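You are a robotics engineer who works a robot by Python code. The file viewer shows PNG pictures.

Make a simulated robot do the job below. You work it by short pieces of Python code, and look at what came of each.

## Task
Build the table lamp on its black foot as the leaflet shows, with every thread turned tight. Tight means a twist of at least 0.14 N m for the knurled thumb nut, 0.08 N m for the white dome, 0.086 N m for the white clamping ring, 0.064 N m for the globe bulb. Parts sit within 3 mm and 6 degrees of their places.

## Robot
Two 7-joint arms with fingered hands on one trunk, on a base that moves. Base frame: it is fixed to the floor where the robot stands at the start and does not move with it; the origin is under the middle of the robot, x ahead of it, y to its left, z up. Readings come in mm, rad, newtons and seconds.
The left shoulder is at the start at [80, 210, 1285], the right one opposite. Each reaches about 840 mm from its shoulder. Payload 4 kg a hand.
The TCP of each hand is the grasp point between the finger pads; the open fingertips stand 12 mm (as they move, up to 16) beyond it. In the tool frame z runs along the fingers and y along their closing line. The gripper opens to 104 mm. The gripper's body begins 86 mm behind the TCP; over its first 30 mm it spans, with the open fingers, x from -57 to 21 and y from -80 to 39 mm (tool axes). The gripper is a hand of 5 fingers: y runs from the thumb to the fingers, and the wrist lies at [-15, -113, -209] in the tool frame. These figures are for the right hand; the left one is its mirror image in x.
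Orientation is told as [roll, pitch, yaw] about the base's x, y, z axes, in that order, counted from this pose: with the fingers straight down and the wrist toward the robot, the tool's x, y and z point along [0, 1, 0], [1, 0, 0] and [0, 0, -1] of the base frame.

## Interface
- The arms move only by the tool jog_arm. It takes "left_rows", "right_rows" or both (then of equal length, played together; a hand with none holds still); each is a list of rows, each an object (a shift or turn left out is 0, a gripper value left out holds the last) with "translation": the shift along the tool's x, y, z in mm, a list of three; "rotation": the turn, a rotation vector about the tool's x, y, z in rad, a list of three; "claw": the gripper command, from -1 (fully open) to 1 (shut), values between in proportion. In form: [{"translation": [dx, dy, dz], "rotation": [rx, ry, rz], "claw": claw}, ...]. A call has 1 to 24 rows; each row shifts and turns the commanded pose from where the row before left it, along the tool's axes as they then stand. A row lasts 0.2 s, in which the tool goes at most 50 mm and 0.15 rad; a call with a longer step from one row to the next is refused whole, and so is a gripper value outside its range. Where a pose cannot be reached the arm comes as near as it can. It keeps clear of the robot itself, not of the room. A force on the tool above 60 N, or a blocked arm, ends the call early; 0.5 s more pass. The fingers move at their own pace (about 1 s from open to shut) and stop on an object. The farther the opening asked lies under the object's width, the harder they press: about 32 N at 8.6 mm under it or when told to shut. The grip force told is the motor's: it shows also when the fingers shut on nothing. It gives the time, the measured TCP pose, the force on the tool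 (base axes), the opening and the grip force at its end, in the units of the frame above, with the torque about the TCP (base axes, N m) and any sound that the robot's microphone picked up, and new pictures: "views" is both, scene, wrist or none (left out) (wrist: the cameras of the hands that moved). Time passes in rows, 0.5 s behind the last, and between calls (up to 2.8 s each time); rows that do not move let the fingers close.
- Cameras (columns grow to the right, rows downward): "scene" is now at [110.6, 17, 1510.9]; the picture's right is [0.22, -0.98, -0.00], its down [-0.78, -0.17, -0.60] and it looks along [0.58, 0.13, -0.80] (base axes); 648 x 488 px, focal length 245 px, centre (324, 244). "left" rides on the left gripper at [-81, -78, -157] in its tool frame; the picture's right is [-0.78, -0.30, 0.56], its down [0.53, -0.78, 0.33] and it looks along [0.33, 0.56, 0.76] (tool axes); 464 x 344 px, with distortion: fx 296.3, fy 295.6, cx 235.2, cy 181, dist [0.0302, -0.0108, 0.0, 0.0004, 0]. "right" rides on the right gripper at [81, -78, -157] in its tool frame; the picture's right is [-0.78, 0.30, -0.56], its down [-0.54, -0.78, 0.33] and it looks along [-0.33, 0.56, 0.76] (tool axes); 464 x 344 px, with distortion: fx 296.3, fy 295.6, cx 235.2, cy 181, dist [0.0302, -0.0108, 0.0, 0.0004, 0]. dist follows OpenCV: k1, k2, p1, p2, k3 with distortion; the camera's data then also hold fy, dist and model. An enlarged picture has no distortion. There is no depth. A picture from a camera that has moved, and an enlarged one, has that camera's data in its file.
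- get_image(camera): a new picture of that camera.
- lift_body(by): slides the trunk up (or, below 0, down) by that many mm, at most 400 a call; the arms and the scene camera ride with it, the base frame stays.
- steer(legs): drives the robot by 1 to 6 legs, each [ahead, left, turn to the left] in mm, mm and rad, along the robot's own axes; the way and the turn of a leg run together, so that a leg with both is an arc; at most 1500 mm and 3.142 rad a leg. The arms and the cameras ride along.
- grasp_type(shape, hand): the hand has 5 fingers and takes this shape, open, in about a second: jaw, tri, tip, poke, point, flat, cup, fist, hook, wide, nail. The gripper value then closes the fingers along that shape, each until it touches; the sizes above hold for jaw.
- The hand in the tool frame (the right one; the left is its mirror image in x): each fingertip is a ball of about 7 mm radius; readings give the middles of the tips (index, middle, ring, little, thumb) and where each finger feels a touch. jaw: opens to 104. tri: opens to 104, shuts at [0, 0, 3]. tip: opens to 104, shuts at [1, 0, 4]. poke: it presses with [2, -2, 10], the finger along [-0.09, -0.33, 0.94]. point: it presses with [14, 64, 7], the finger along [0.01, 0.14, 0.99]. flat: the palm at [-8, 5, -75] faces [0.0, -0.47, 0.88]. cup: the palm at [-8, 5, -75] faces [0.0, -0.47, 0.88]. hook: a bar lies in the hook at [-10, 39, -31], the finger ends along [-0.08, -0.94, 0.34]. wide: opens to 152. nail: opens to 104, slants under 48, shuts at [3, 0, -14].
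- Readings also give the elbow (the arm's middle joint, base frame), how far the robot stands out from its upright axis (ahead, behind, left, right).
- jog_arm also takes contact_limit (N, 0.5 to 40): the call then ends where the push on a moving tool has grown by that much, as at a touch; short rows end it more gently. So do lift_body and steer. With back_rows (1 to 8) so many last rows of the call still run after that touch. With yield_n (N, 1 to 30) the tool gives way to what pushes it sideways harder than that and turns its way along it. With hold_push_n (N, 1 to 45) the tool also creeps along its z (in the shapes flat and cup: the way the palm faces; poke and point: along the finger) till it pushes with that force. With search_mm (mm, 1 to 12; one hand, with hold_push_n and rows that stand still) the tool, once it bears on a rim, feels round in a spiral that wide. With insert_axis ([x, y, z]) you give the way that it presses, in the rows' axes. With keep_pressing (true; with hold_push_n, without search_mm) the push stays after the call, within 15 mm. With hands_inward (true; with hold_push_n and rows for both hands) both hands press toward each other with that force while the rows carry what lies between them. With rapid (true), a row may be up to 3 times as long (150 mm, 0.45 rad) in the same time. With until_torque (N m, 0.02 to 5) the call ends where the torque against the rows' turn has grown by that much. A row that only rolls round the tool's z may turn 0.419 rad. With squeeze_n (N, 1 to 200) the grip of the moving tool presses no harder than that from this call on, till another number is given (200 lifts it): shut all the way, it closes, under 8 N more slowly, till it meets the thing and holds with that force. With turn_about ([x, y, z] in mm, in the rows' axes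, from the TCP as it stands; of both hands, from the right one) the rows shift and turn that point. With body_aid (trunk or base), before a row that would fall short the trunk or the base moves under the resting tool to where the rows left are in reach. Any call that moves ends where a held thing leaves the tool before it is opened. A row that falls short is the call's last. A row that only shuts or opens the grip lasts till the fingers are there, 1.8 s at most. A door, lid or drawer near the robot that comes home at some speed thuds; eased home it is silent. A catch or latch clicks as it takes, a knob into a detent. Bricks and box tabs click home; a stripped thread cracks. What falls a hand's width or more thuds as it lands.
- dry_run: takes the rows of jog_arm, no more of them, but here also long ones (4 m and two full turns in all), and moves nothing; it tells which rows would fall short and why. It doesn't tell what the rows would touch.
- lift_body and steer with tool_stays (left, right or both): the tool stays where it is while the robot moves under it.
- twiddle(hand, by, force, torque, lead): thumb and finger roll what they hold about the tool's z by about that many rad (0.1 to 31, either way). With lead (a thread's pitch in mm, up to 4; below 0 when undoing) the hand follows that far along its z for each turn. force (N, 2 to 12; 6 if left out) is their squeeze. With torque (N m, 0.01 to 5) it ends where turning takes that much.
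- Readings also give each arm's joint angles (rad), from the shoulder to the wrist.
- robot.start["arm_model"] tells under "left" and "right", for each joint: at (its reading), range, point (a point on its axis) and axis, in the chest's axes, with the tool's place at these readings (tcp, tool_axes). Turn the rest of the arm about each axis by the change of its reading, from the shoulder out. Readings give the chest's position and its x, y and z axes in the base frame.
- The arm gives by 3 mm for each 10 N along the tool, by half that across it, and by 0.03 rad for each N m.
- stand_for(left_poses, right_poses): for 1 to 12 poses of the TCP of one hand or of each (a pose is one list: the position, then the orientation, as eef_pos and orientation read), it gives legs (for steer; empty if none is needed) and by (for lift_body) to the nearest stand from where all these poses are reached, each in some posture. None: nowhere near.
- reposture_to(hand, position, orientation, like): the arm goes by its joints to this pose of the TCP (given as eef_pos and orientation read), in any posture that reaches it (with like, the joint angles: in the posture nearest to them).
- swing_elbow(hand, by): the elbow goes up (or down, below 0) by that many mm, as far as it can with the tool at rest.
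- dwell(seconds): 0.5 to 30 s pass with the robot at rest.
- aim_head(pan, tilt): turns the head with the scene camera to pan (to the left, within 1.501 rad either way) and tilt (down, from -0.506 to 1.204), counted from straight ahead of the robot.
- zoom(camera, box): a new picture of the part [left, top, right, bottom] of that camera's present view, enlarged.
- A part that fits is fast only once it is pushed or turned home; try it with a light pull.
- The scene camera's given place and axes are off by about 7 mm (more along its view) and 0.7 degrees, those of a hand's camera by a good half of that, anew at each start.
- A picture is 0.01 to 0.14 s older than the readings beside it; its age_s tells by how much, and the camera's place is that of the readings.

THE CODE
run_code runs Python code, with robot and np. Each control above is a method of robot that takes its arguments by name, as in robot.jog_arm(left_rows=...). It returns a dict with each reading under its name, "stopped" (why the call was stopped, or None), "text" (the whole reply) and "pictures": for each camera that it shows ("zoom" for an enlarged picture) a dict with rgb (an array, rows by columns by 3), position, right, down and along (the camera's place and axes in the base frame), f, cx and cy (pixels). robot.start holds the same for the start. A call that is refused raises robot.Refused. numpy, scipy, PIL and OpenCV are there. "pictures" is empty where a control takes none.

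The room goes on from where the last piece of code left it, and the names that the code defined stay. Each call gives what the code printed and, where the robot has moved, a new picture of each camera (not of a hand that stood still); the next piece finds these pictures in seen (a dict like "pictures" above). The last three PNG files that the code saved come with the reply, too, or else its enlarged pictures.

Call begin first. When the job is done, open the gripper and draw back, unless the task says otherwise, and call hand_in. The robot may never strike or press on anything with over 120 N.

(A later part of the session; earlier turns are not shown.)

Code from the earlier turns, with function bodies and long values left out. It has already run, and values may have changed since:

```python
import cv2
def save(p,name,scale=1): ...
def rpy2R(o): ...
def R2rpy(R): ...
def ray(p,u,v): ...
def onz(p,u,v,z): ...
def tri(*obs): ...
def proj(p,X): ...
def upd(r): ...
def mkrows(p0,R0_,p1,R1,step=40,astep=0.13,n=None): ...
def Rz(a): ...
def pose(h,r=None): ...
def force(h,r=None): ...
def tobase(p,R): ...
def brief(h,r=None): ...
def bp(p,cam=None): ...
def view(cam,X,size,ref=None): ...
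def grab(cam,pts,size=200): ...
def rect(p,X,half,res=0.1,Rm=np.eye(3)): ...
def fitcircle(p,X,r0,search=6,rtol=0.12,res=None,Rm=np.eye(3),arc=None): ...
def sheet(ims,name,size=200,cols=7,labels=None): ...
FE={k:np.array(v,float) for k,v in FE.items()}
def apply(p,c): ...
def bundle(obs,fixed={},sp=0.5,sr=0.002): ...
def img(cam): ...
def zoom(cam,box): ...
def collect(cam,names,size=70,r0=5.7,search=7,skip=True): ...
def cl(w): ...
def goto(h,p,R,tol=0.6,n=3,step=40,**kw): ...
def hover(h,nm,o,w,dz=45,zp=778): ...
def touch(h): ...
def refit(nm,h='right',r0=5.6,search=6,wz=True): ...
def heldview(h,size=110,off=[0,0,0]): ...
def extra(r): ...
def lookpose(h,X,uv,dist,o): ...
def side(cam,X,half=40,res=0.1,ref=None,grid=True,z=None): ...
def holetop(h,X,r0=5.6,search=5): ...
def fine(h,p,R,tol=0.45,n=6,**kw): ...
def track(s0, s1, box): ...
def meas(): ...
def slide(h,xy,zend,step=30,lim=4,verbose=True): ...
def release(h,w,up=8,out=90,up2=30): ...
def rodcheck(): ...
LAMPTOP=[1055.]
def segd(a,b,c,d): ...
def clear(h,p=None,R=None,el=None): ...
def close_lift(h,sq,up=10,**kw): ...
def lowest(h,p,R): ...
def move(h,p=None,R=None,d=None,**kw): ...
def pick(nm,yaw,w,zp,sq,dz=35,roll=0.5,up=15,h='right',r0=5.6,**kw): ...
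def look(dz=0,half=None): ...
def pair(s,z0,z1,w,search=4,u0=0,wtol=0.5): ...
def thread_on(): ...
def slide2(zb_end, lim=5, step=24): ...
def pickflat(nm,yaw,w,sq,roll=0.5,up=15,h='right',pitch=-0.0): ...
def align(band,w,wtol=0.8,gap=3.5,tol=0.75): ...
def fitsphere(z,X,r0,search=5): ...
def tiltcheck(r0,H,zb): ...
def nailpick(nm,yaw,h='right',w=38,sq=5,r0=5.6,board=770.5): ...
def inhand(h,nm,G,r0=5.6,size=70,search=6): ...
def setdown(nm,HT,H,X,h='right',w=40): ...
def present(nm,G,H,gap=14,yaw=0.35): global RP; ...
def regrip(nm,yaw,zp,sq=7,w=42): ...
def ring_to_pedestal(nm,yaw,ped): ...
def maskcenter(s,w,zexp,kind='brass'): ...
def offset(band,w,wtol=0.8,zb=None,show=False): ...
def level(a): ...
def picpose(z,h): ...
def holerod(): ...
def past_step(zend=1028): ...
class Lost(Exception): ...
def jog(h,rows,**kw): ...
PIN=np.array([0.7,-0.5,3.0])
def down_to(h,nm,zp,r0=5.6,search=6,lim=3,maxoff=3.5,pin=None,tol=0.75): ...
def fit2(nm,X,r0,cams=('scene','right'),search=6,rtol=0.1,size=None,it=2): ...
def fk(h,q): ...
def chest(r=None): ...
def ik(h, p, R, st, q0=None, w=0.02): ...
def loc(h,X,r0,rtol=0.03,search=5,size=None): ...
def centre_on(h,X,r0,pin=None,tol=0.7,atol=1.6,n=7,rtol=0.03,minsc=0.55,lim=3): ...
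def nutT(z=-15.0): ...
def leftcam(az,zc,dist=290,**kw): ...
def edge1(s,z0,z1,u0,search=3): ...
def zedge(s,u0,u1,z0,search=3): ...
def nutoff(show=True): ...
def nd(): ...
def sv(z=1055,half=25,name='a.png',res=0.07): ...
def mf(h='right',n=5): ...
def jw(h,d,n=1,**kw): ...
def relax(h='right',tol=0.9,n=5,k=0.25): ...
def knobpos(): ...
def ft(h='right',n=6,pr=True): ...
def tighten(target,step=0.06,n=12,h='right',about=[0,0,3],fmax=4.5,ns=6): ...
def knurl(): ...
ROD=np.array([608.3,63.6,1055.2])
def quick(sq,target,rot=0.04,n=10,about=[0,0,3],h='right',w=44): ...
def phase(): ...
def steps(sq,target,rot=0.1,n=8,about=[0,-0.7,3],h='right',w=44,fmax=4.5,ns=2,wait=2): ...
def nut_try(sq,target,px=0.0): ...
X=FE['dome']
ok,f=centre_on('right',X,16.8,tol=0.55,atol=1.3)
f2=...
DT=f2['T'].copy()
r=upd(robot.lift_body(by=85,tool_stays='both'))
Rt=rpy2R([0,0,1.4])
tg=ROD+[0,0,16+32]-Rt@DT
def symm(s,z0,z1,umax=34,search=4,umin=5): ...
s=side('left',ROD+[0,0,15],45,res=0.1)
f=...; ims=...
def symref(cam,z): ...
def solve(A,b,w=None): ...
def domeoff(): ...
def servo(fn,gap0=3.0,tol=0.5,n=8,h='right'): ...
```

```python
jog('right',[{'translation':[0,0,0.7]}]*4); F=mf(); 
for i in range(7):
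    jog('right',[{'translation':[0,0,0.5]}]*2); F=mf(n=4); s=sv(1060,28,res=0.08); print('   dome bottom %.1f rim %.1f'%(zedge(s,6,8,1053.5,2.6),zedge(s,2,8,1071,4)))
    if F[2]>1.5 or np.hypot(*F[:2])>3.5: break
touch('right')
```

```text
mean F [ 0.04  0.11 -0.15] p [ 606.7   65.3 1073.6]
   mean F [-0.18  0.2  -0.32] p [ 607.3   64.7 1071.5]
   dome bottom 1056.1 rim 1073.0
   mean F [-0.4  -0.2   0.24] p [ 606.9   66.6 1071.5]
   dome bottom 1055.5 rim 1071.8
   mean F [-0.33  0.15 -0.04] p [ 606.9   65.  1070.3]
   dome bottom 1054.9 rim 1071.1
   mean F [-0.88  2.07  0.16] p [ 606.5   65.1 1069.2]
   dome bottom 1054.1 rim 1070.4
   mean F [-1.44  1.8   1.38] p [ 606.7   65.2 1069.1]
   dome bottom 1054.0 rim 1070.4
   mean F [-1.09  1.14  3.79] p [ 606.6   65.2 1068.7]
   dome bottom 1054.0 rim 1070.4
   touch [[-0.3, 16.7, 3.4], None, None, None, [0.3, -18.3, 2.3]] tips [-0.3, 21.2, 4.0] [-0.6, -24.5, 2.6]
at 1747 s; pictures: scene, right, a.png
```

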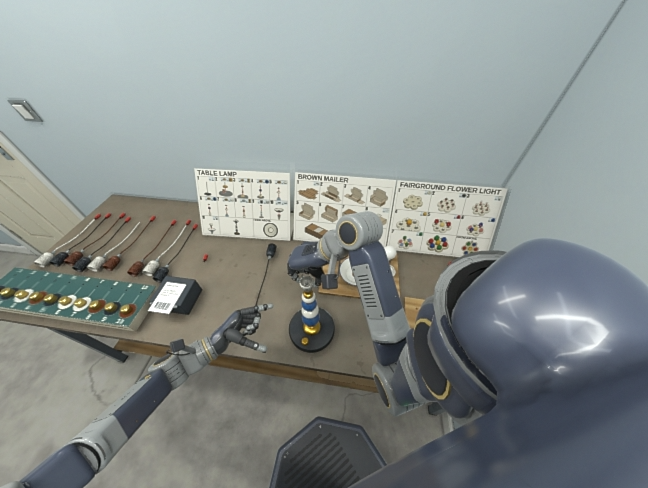

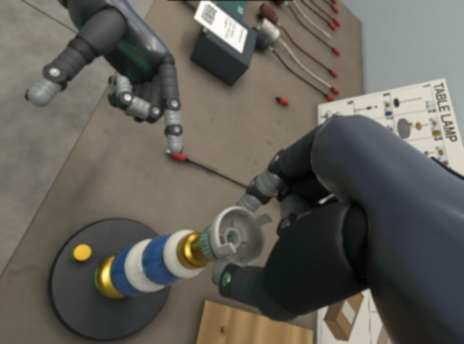

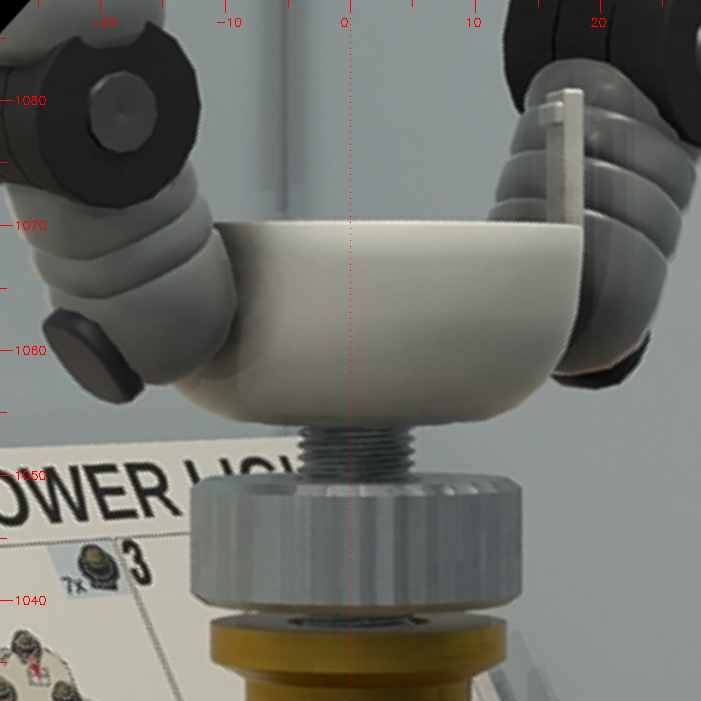

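```python
jw('right',[-0.2,0.2,0.3])
r=upd(robot.twiddle(hand='right',by=1.6,force=5,lead=1)); extra(r); brief('right'); touch('right')
s=sv(1060,28,res=0.08); print('   dome bottom %.1f rim %.1f'%(zedge(s,6,8,1053,2.2),zedge(s,2,8,1070,3)))
```

```text
>> fingers rolled: 1.571
  >> strokes: 3
r t 1754.4 p [ 606.9   63.8 1066.7] o [-0.004  0.002  1.406] F [0.5 0.3 0.9] T [ 0.02  0.   -0.01] open 34.2 gf 0.0 stop None
   touch None tips [7.2, 24.7, 5.9] [-8.9, -27.3, 3.4]
   dome bottom 1053.7 rim 1070.1
at 1754 s; pictures: scene, right, a.png
```

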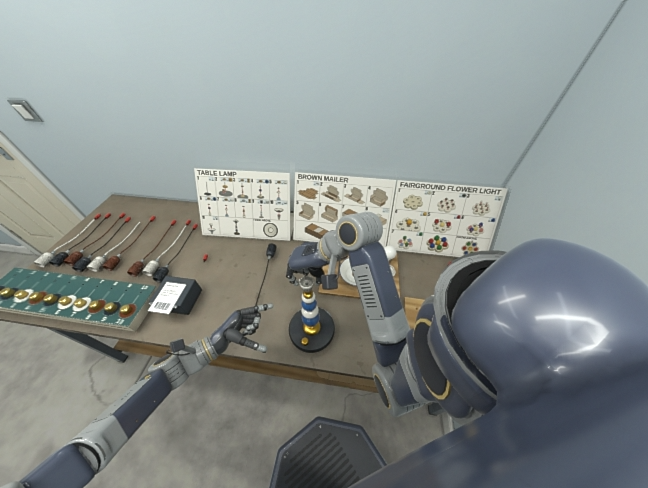

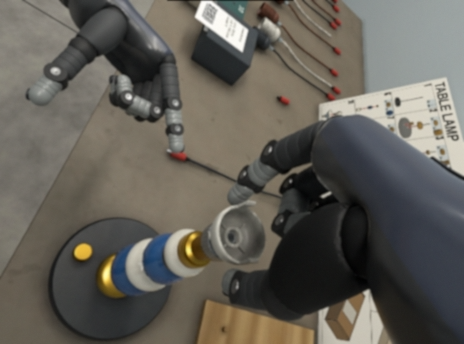

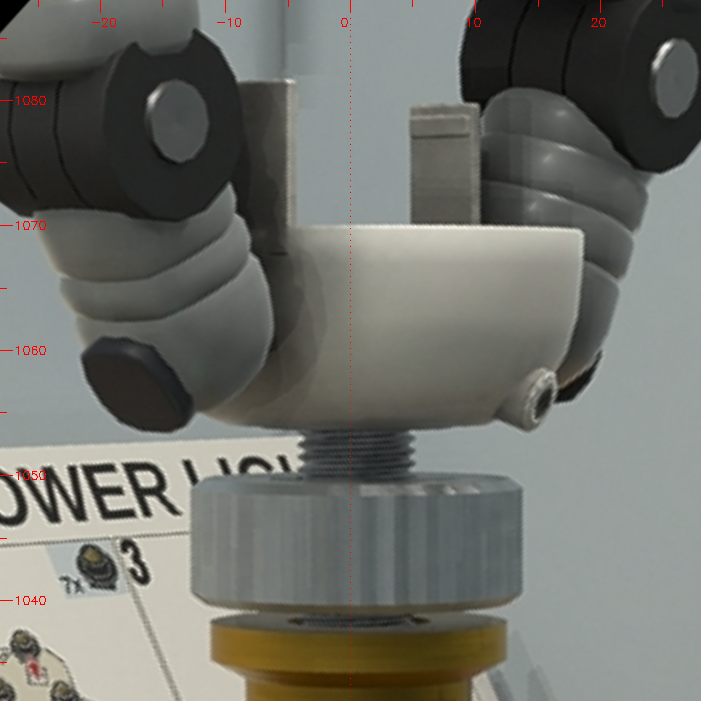

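```python
jog('right',[{'translation':[0,0,-2.3]}])
def domez():
    s=sv(1058,28,res=0.08); zb=zedge(s,5,8,1052,2.2); zr=zedge(s,-3,3,1068,3); print('   dome bottom %.1f rim %.1f'%(zb,zr)); return zr
r=upd(robot.twiddle(hand='right',by=12,force=5,lead=1)); extra(r); brief('right'); touch('right'); domez(); knobpos()
```

```text
>> fingers rolled: 11.956
  >> strokes: 18
r t 1793.2 p [ 607.    64.4 1066.1] o [-0.002  0.003  1.406] F [ 1.   0.3 -0.6] T [0.   0.   0.01] open 35.8 gf 0.1 stop None
   touch None tips [5.3, 27.2, 4.8] [-8.0, -26.7, 2.3]
   dome bottom 1051.1 rim 1067.3
   knob [552.46  75.1  800.  ] r 9.47 sc 0.98
at 1793 s; pictures: scene, a.png
```

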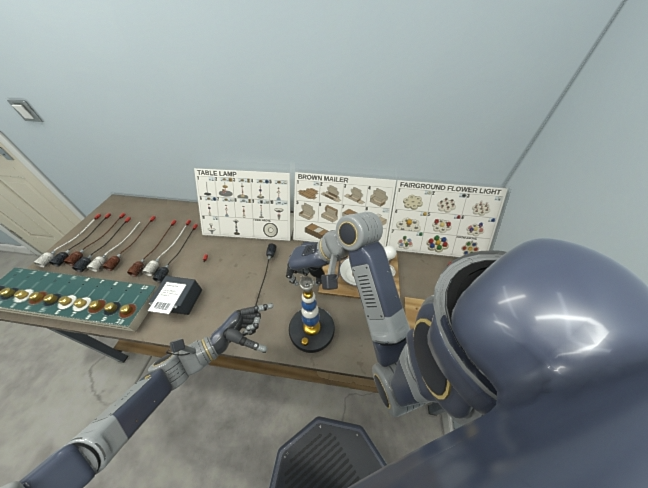

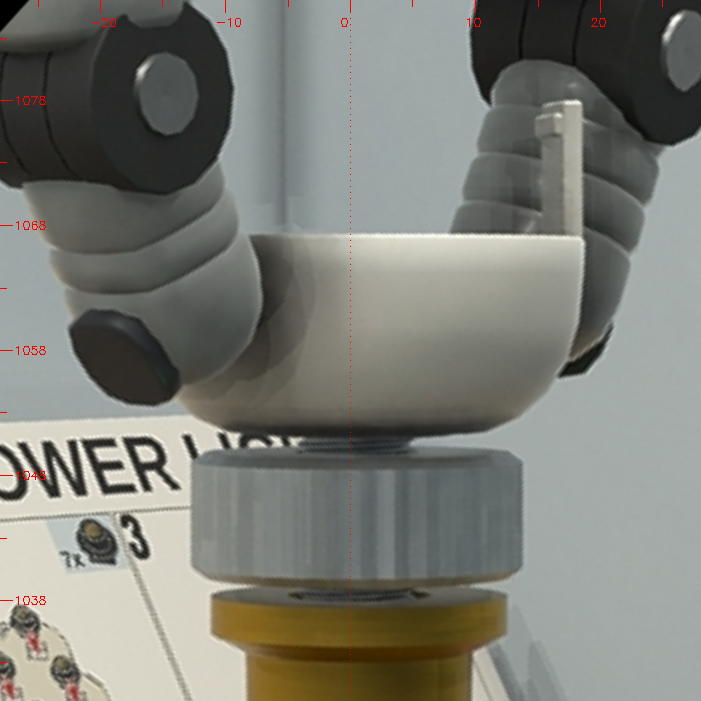

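```python
def tabang(zr):
    # direction of the tabs, from the scene picture: 4 ribs and tabs rectified
    z=view('scene',[ROD[0],ROD[1],zr],90); im,n=rect(z,[ROD[0],ROD[1],zr+10.5],26,0.1); return im
ims=[tabang(1067.3)]
for i in range(3):
    r=upd(robot.twiddle(hand='right',by=2.0,force=6,lead=1.5)); extra(r); brief('right'); zr=domez(); ims.append(tabang(zr))
    if r['stopped']: break
save(np.hstack(ims),'b.png',0.75)
```

```text
>> fingers rolled: 1.99
  >> strokes: 4
r t 1804.8 p [ 606.6   65.5 1068.3] o [-0.002  0.003  1.406] F [ 0.2 -0.7  0.4] T [0.03 0.01 0.02] open 33.8 gf 0.1 stop None
   dome bottom 1050.6 rim 1066.9
  >> fingers rolled: 1.99
  >> strokes: 4
r t 1816.1 p [ 606.8   65.5 1067.8] o [-0.002  0.003  1.406] F [0.3 0.3 0.5] T [ 0.01 -0.02  0.  ] open 38.1 gf 0.0 stop None
   dome bottom 1050.2 rim 1066.4
  >> fingers rolled: 1.518
  >> strokes: 3
  >> stopped: it turns too hard, or the strokes slip, at about 0.28 N m
r t 1825.3 p [ 605.4   65.5 1066.7] o [-0.002  0.003  1.406] F [ 0.6 -0.2 -0.7] T [-0.01 -0.    0.01] open 41.4 gf 0.1 stop it turns too hard, or the strokes slip, at about 0.28 N m
   dome bottom 1050.1 rim 1066.2
at 1825 s; pictures: scene, right, a.png, b.png
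```

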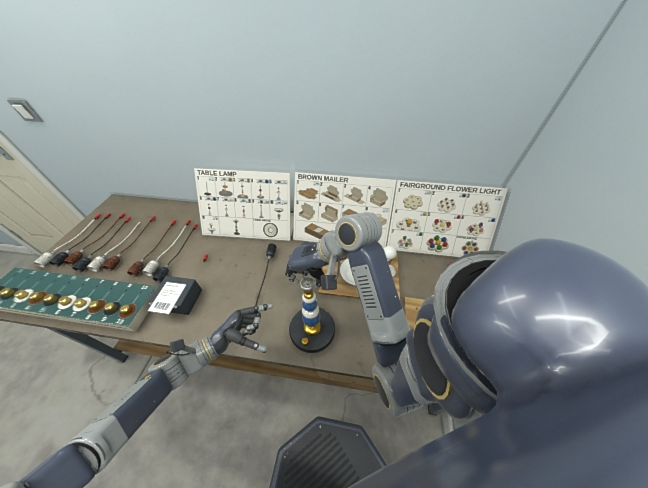

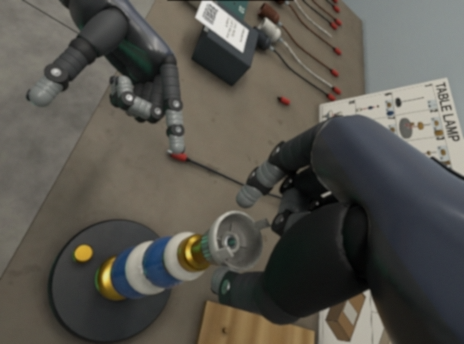

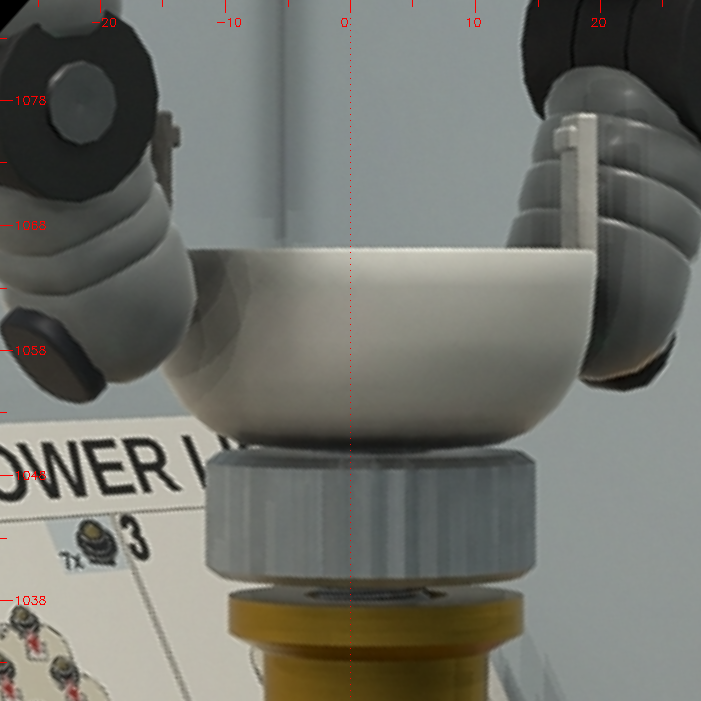

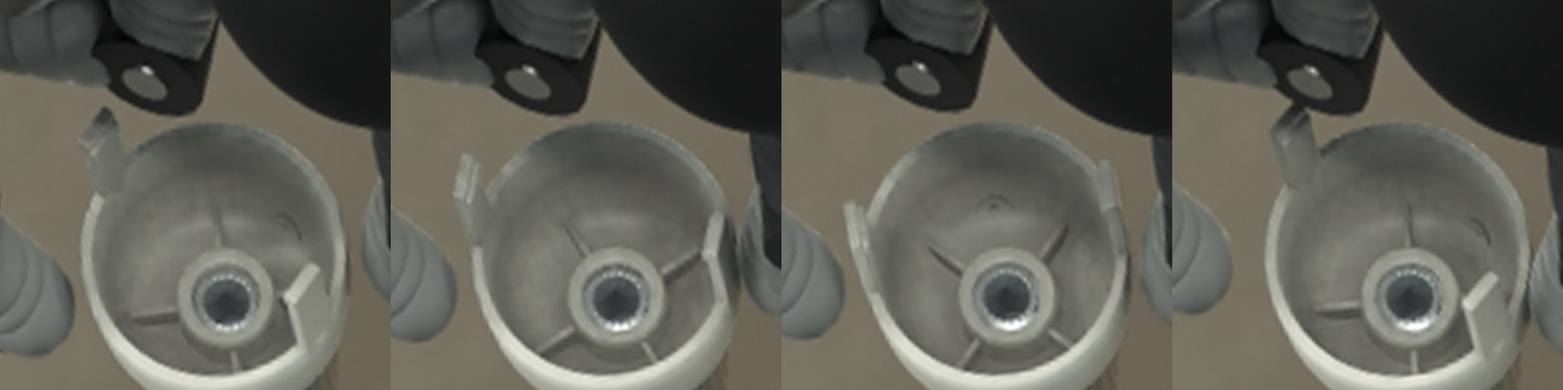

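```python
print(r['text'][-300:]); knobpos()
f=loc('right',[ROD[0],ROD[1],1066.0],16.75); print(f['X'].round(1),f['T'].round(1),f['score'])
z=view('scene',[ROD[0],ROD[1],1060],90); g=fitcircle(z,[ROD[0],ROD[1],1056.3],6.65,search=5,rtol=0.04,res=0.1); print('boss (scene)',g['X'].round(2),g['score'])
XD=np.array([ROD[0],ROD[1],1066.0])
ok,f=centre_on('right',XD,16.75,pin=np.array([0.1,-0.9,3]),tol=0.5,atol=0.7,minsc=0.5,n=9); print(ok); brief('right')
ims=[tabang(1066.2)]
if ok:
    log=steps(10,0.12,rot=0.07,n=6,about=[0,-0.9,3],w=48,ns=4)
    move('right',p=pose('right')[0],R=[0,0,1.4],quiet=True); ims.append(tabang(1066.2))
save(np.hstack(ims),'b.png'); domez()
```

```text
stands out: [500.0, 270.0, 383.0, 334.0]
chest position: [178.2, 13.0, 1376.7]
chest axes: [[0.3876, 0.9218, -0.0024], [-0.9218, 0.3876, 0.0004], [0.0013, 0.0021, 1.0]]
head pan, tilt: [-0.602, 0.852]
fingers rolled: 1.518
strokes: 3
stopped: it turns too hard, or the strokes slip, at about 0.28 N m
   knob [552.77  74.67 800.  ] r 9.51 sc 0.98
[ 607.8   63.2 1066. ] [ 0.5 -4.9 -0.6] 0.7675529718399048
boss (scene) [ 607.05   61.37 1056.3 ] 0.9670076966285706
   tool-frame off [ 0.4 -4.  -3.6] r 16.47 sc 0.77
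   tool-frame off [-0.2 -1.2 -2.9] r 16.48 sc 0.79
   tool-frame off [ 0.7 -1.3 -4.7] r 16.33 sc 0.79
   tool-frame off [ 0.8  0.7 -3.1] r 16.46 sc 0.77
   tool-frame off [ 0.6  0.7 -3.2] r 16.47 sc 0.78
   tool-frame off [-1.  -0.6 -3.2] r 16.53 sc 0.76
   tool-frame off [-0.6 -0.3 -2.8] r 16.52 sc 0.77
   tool-frame off [ 0.8 -0.  -3.3] r 16.50 sc 0.77
   tool-frame off [-1.1  0.  -2.4] r 16.66 sc 0.77
False
r t 1830.0 p [ 606.2   61.2 1067.5] o [-0.004  0.002  1.405] F [ 0.8  0.3 -0.9] T [ 0.01 -0.   -0.04] open 41.1 gf 0.0 stop None
   dome bottom 1050.1 rim 1066.2
at 1830 s; pictures: scene, right, b.png, a.png
```

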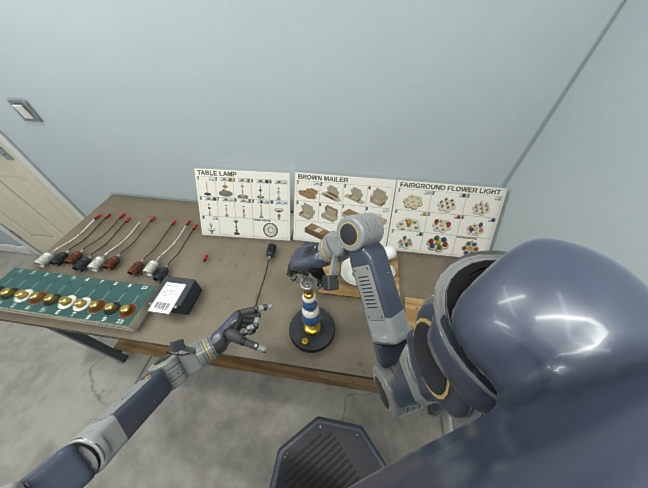

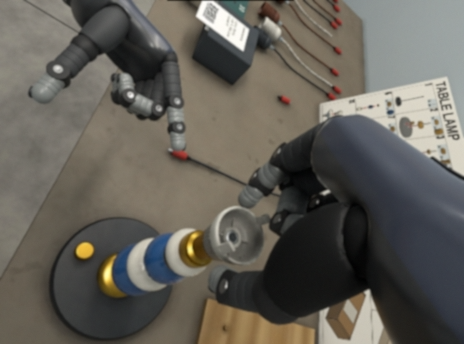

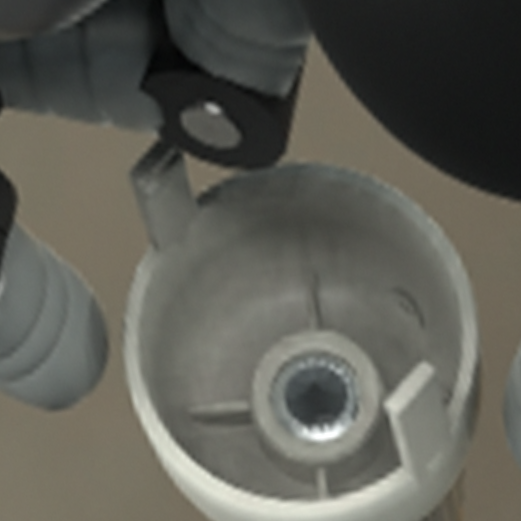

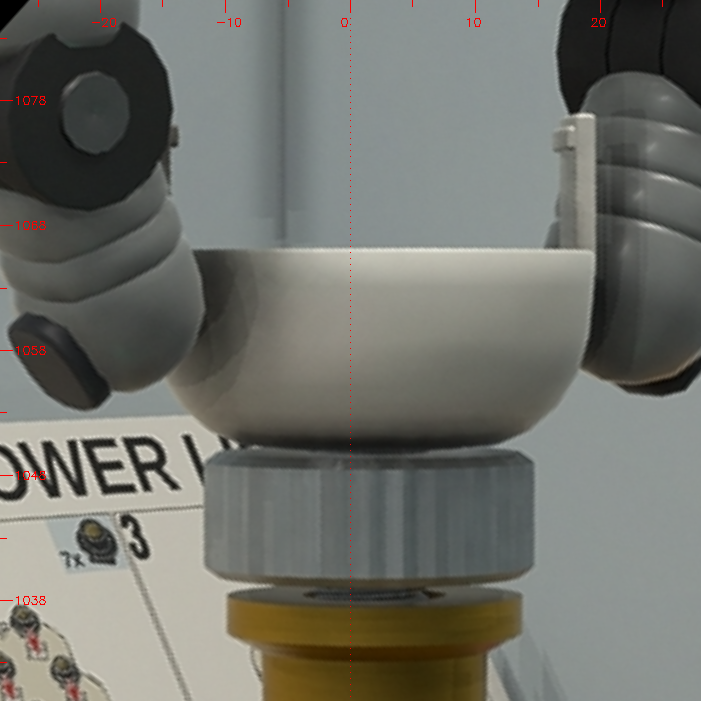

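```python
ROD[:2]=[607.3,62.3]; FE['rod']=ROD.copy()
ims=[tabang(1066.2)]
log=steps(10,0.125,rot=0.06,n=6,about=[0,-0.9,3],w=50,ns=4)
move('right',p=pose('right')[0],R=[0,0,1.4],quiet=True); ims.append(tabang(1066.2))
save(np.hstack(ims),'b.png'); domez(); knobpos()
```

```text
yaw 1.40 Tz [ 0.04  0.01 -0.02  0.02  0.02] mean 0.014 Ftool [-0.  -3.4  0.8] gf 10.2 tips x -0.3 -0.1 open 29.6
   yaw 1.34 Tz [0.09 0.08 0.02 0.09 0.14] mean 0.084 Ftool [ 2.8 -2.1  0.4] gf 10.0 tips x -0.3 -1.3 open 29.8
   yaw 1.29 Tz [0.16 0.19 0.18 0.22 0.24] mean 0.198 Ftool [ 2.3 -0.3  0.4] gf 9.7 tips x 0.0 -1.4 open 29.4
   dome bottom 1050.2 rim 1066.2
   knob [552.83  74.69 800.  ] r 9.52 sc 0.98
at 1840 s; pictures: scene, right, b.png, a.png
```

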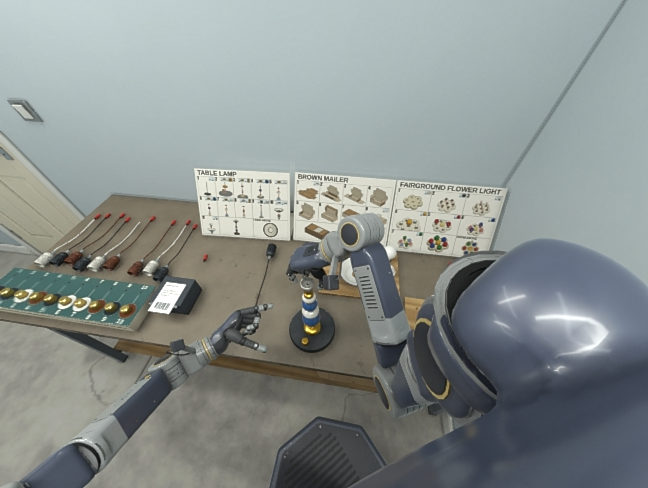

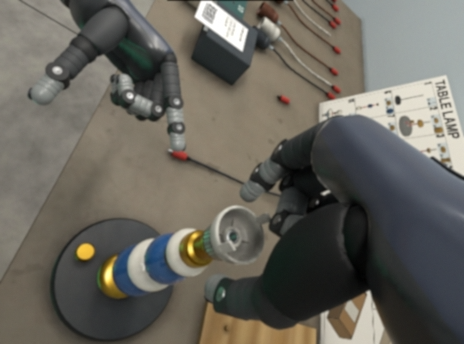

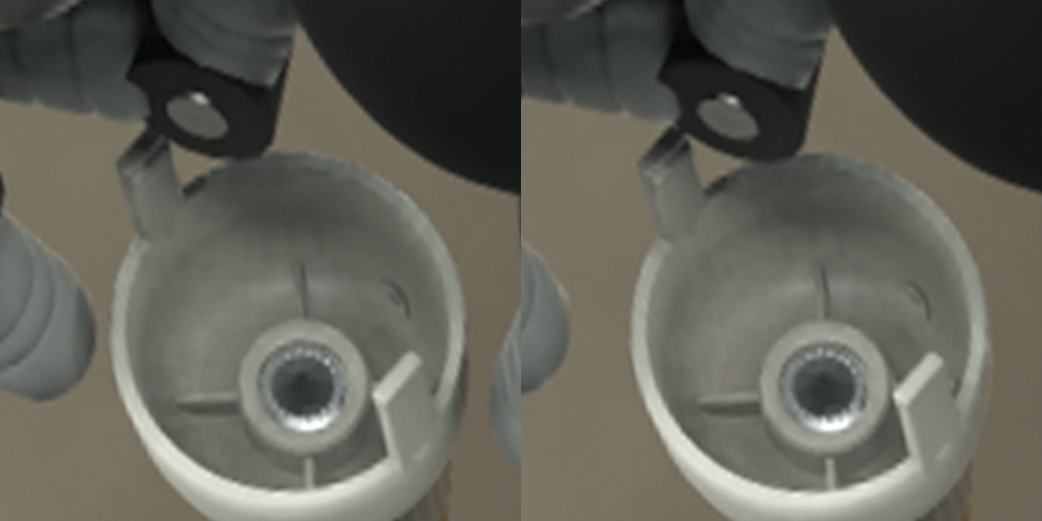

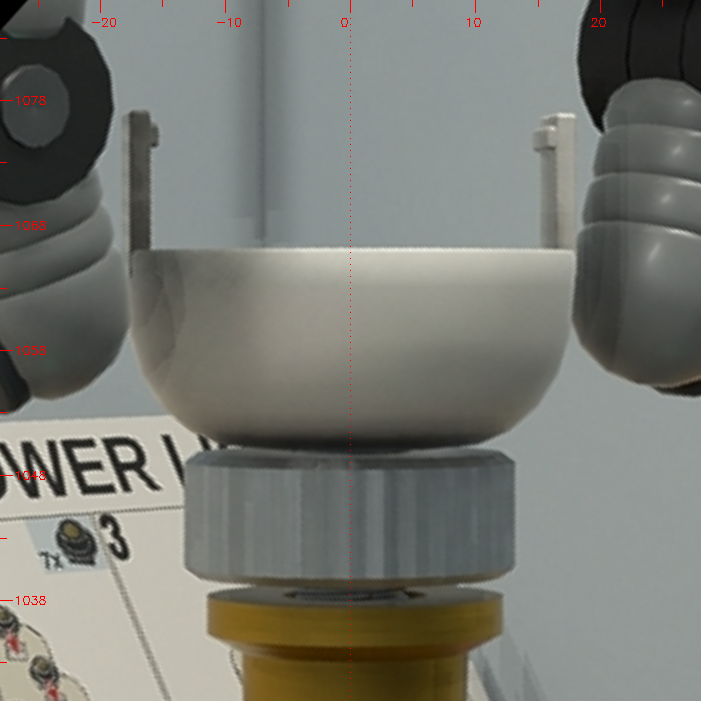

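```python
LAMPTOP[0]=1078
jog('right',[{'claw':cl(60)}]); jw('right',[0,0,50],n=6)
zs={c:view(c,[ROD[0],ROD[1],1068],80) for c in ('scene','right')}
ims=[]
for c in zs:
    im,n=rect(zs[c],[ROD[0],ROD[1],1076.6],26,0.08); im=im.copy()
    a=np.radians(51)
    for sg in (1,-1):
        for w_ in (-2.6,2.6):
            for rr in (16.3,18.2):
                P=sg*rr*np.array([np.cos(a),np.sin(a)])+w_*np.array([-np.sin(a),np.cos(a)]); cv2.circle(im,(int(round(n-P[1]/0.08)),int(round(n-P[0]/0.08))),2,(255,0,0),-1)
    ims.append(im); g=fitcircle(zs[c],[ROD[0],ROD[1],1065.9],16.7,search=4,rtol=0.03,res=0.12); print(c,g['X'].round(2),g['score'],g['r'])
save(np.hstack(ims),'a.png')
z=view('scene',FE['shell']-[0,0,20],90); save(z,'b.png',1.5)
```

```text
scene [ 607.12   61.44 1065.9 ] 0.8701633214950562 16.592220312905383
right [ 607.24   62.92 1065.9 ] 0.8730282187461853 16.565488777043633
at 1843 s; pictures: scene, right, a.png, b.png
```

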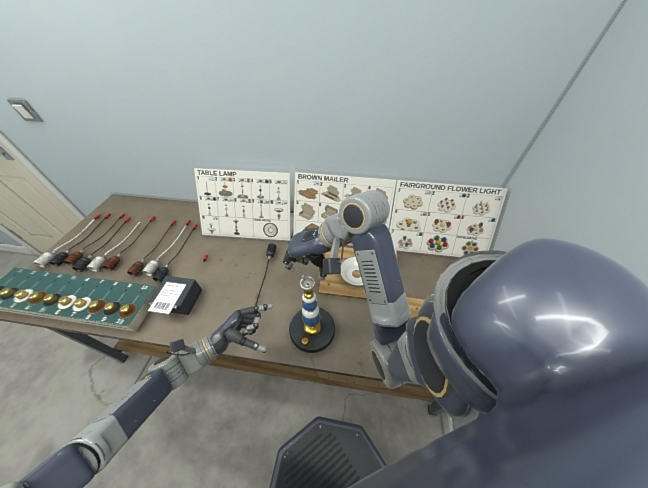

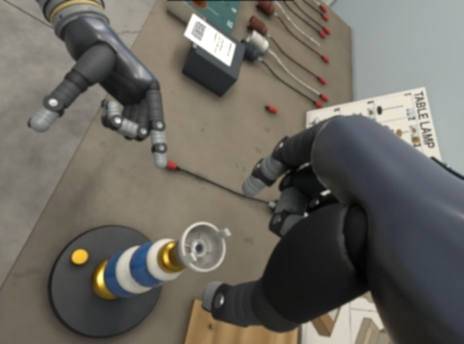

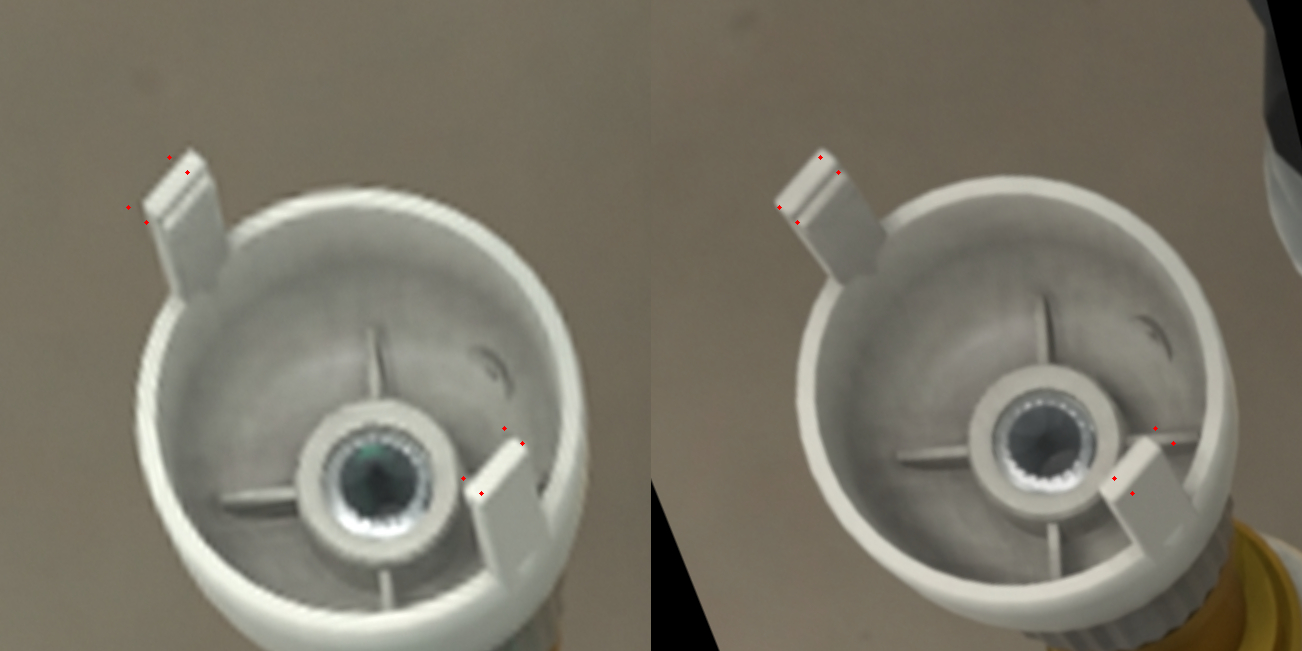

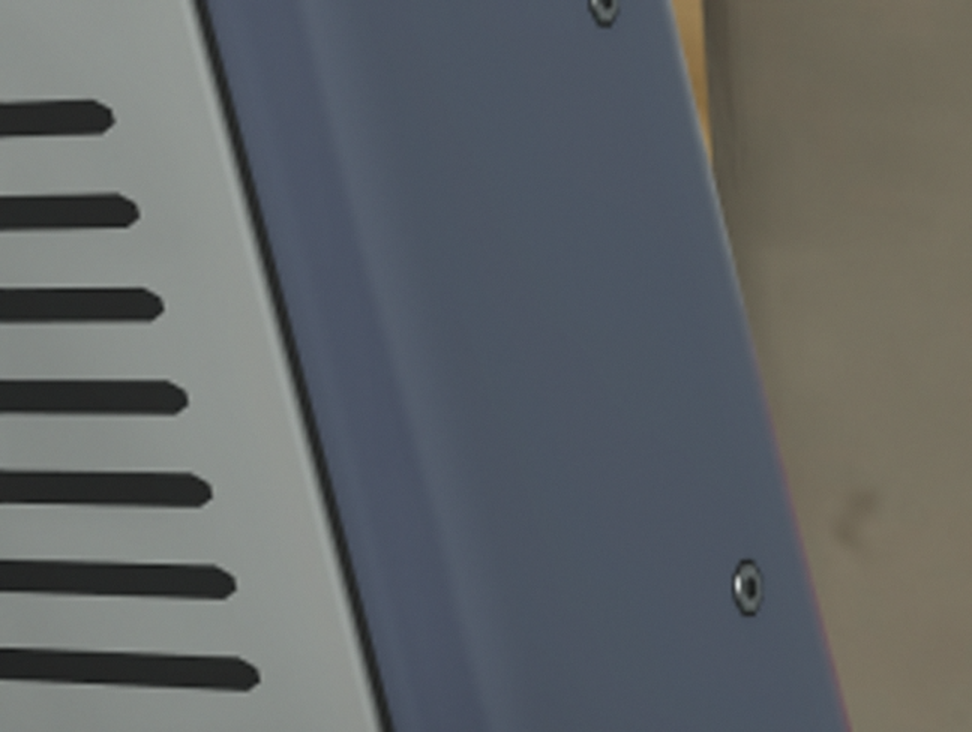

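```python
TAB=np.radians(48.6)
move('right',p=[660,-80,1110],R=[0,0,0.9],step=20,quiet=True)
move('right',p=[720,-170,1000],R=[0,0,0.3],step=20,quiet=True); clear('right')
r=upd(robot.lift_body(by=-100,tool_stays='both')); extra(r)
move('right',p=[735,-270,850],R=[0,-0.3,0.0],step=20,quiet=True); clear('right')
Xs=np.array([FE['shell'][0],FE['shell'][1],790])
a=side('right',Xs,36,res=0.09); b=side('scene',Xs,36,res=0.09); print(a['e'],a['p']['position'],b['e']); save(np.hstack([a['im'],b['im']]),'a.png')
c=side('left',Xs,36,res=0.09); save(c['im'],'b.png'); print(c['e'])
```

```text
clr rod: forearm 232 wrist 230 cam 169 palm 227 | elbow [ 351. -163. 1078.] wrist [ 615. -218. 1211.] q [ 0.9   0.01  0.06  1.96  0.31 -1.4  -0.48]
   clr rod: forearm 268 wrist 293 cam 219 palm 303 | elbow [ 306. -139.  984.] wrist [ 567. -286. 1014.] q [ 1.05 -0.16  0.21  1.76  0.62 -0.81 -0.74]
[-0.057 -0.998  0.   ] [ 619.265 -190.427  968.065] [-0.283 -0.959  0.   ]
[-0.746 -0.666  0.   ]
at 1852 s; pictures: scene, right, a.png, b.png
```

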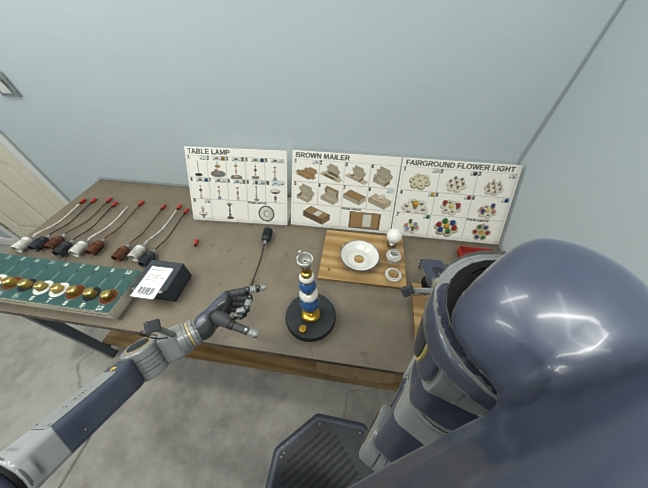

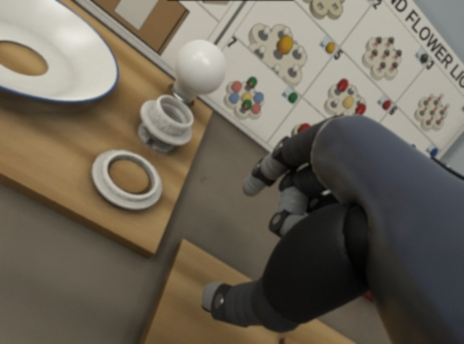

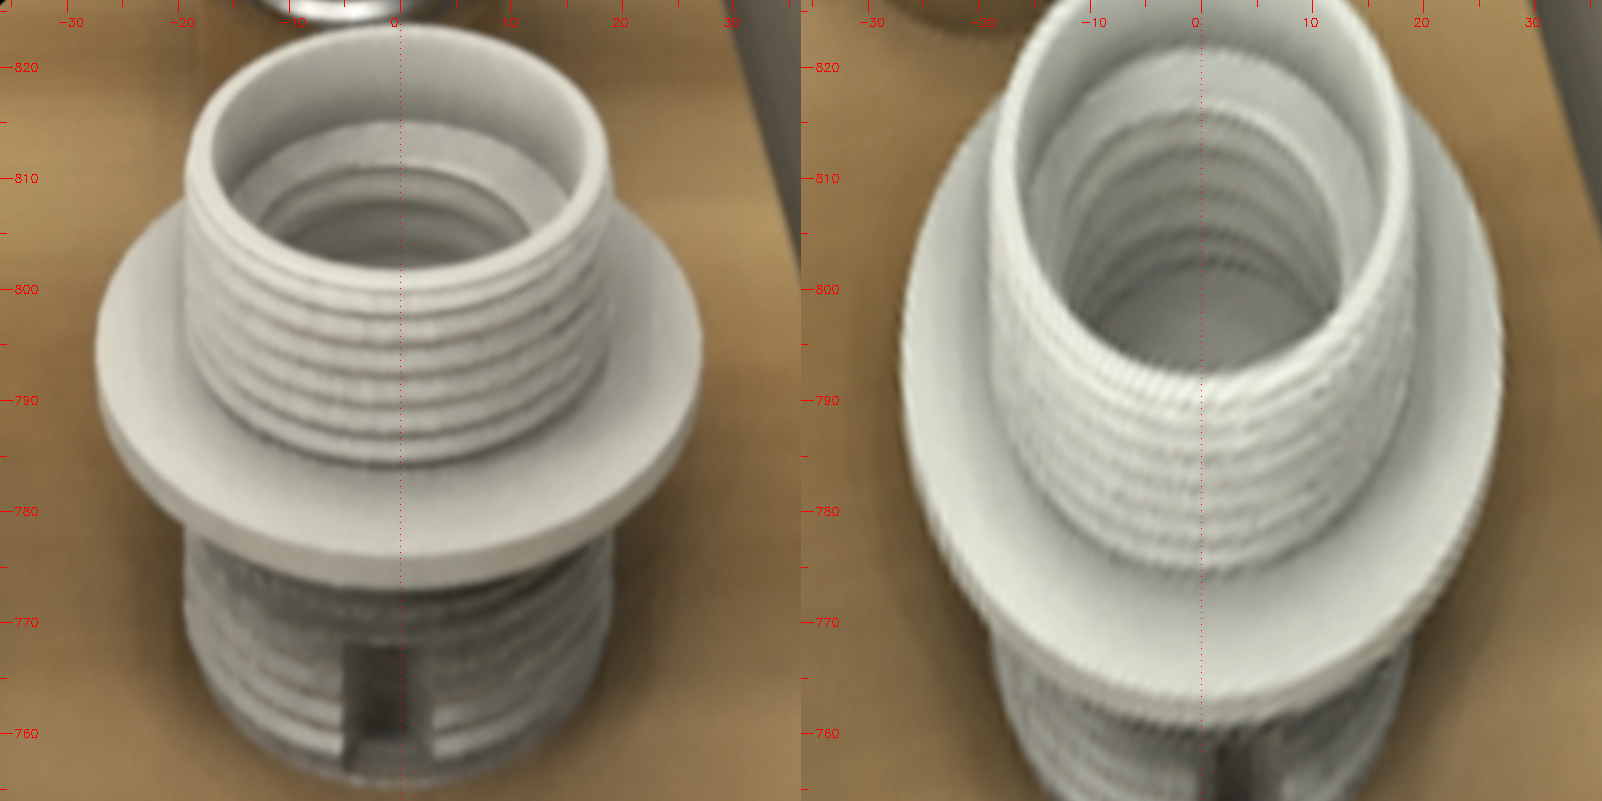

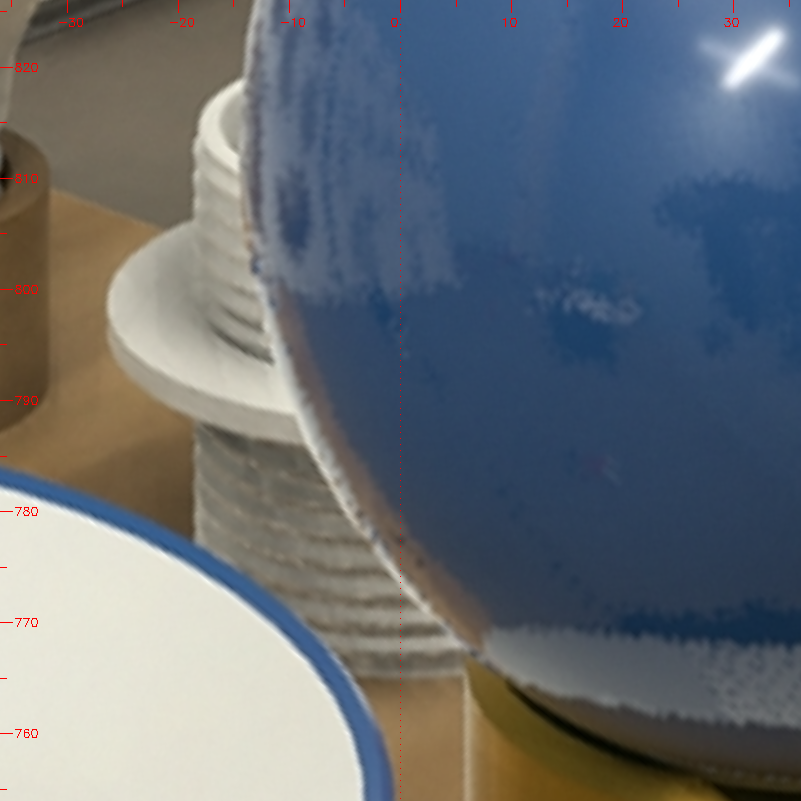

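```python
SLOT=np.radians(-6.2); XS=FE['shell'].copy(); Rt=rpy2R([0,0,-0.85]); tg=np.array([XS[0],XS[1],804.0])-Rt@PIN
jog('right',[{'claw':cl(48)}])
move('right',p=[780,-250,890],R=[0,0,-0.2],step=20,quiet=True)
p,R=pose('right'); rows=mkrows(p,R,tg+[0,0,80],Rt,n=5)+mkrows(tg+[0,0,80],Rt,tg,Rt,n=2); d=robot.dry_run(right_rows=rows)['text']; print(d)
if d.startswith('every'):
    move('right',p=tg+[-6,-4,80],R=Rt,step=15,quiet=True); clear('right')
    move('right',p=tg+[0,0,26],R=Rt,step=6,contact_limit=2.5); clear('right')
    f=loc('right',XS,16.8); print((f['X']-XS).round(1),f['T'].round(1),f['r'],f['score']); save(f['vis'],'a.png',1.4)
    save(view('scene',XS+[20,0,20],200),'b.png',1.5)
```

```text
every row is in reach
right fingertips at the last pose, as now bent (base frame): [[902.0, 161.0, 802.0], [866.0, 168.0, 854.0], [856.0, 154.0, 861.0], [850.0, 145.0, 868.0], [843.0, 188.0, 803.0]]
   clr rod: forearm 156 wrist 204 cam 265 palm 251 | elbow [ 484. -158. 1000.] wrist [ 773. -136. 1095.] q [ 0.7   0.48 -0.04  1.35 -0.49 -1.42  0.9 ]
r t 1859.7 p [ 866.9 -203.5  832.8] o [-0.    -0.004 -0.846] F [-0.2 -0.5  0.1] T [0.   0.   0.01] open 49.1 gf 0.1 stop None
   clr rod: forearm 151 wrist 202 cam 265 palm 250 | elbow [ 480. -157.  997.] wrist [ 780. -128. 1041.] q [ 0.68  0.46 -0.04  1.19 -0.52 -1.27  1.  ]
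[-1.6 -0.9  0. ] [-0.  -1.2 21.3] 16.946532058437704 0.8239768743515015
at 1860 s; pictures: scene, right, a.png, b.png
```

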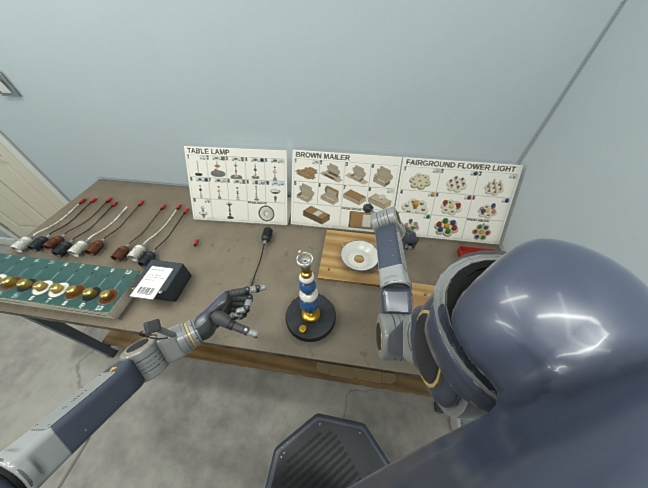

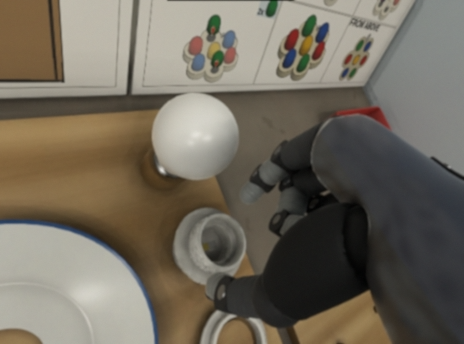

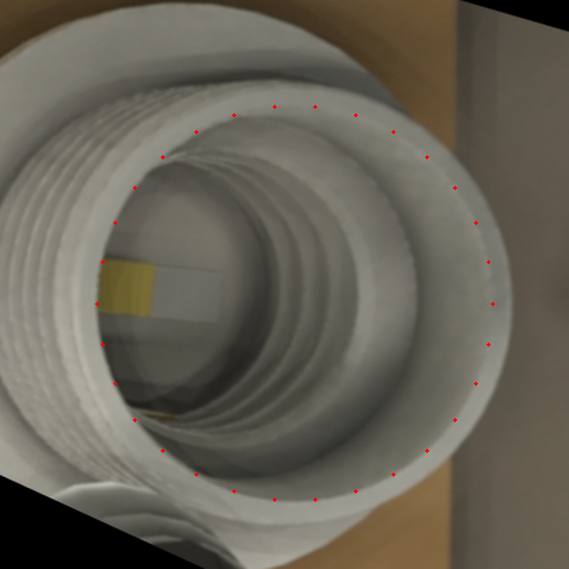

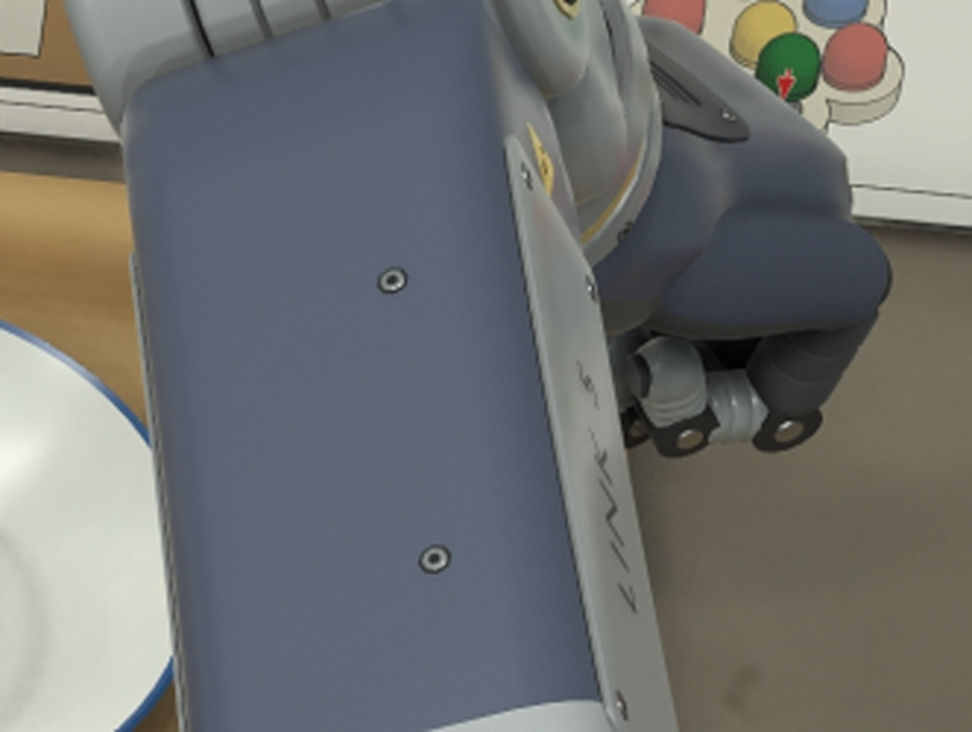

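```python
r=jog('right',[{'translation':[-0.5/8,-0.6/8,25.0/8]}]*8,contact_limit=2.5); brief('right'); touch('right')
ok,f=centre_on('right',XS,16.8,tol=0.6,atol=1.3); print(ok); brief('right')
if ok and not r['stopped']:
    ST=f['T'].copy(); G=close_lift('right',7,up=14); SL_T=SLOT-R2rpy(G[1])[2]
    p,R=pose('right'); f2=loc('right',p+R@ST,16.8); print(f2['T'].round(1),f2['r'],f2['score']); save(f2['vis'],'a.png',1.5)
```

```text
r t 1861.7 p [ 866.1 -203.6  810.2] o [-0.007  0.003 -0.846] F [ 0.1 -0.4  0.5] T [-0.04 -0.04  0.03] open 49.1 gf 0.0 stop None
   touch None tips [0.1, 32.1, 5.1] [-0.5, -33.1, 2.8]
   tool-frame off [-0.4  1.  -5.9] r 17.05 sc 0.92
True
r t 1861.7 p [ 866.1 -203.6  810.2] o [-0.007  0.003 -0.846] F [ 0.1 -0.4  0.5] T [-0.04 -0.04  0.03] open 49.1 gf 0.0 stop None
r t 1862.8 p [ 865.9 -203.7  810.1] o [-0.007  0.003 -0.846] F [0.2 0.1 1. ] T [-0.   -0.01 -0.01] open 35.3 gf 7.3 stop None
   touch [[-5.2, 25.2, 10.6], None, None, None, [-0.6, -21.9, 5.7]] tips [0.7, 24.1, 3.6] [-0.1, -25.8, 3.1]
r t 1864.7 p [ 866.7 -205.3  821.5] o [-0.007  0.003 -0.846] F [-0.4 -0.1 -0.2] T [-0.02  0.04  0.03] open 34.6 gf 6.6 stop None
   touch [[-4.9, 25.4, 9.5], None, None, None, [-0.1, -23.0, 7.2]] tips [0.1, 24.0, 4.0] [1.4, -25.0, 4.0]
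r t 1866.2 p [ 866.6 -205.3  821.2] o [-0.007  0.003 -0.846] F [ 0.6 -0.2 -1. ] T [-0.03  0.03  0.03] open 34.6 gf 7.2 stop None
[ 0.6 -0.1 -2.8] 17.04403859869775 0.8686919212341309
at 1866 s; pictures: scene, right, a.png
```

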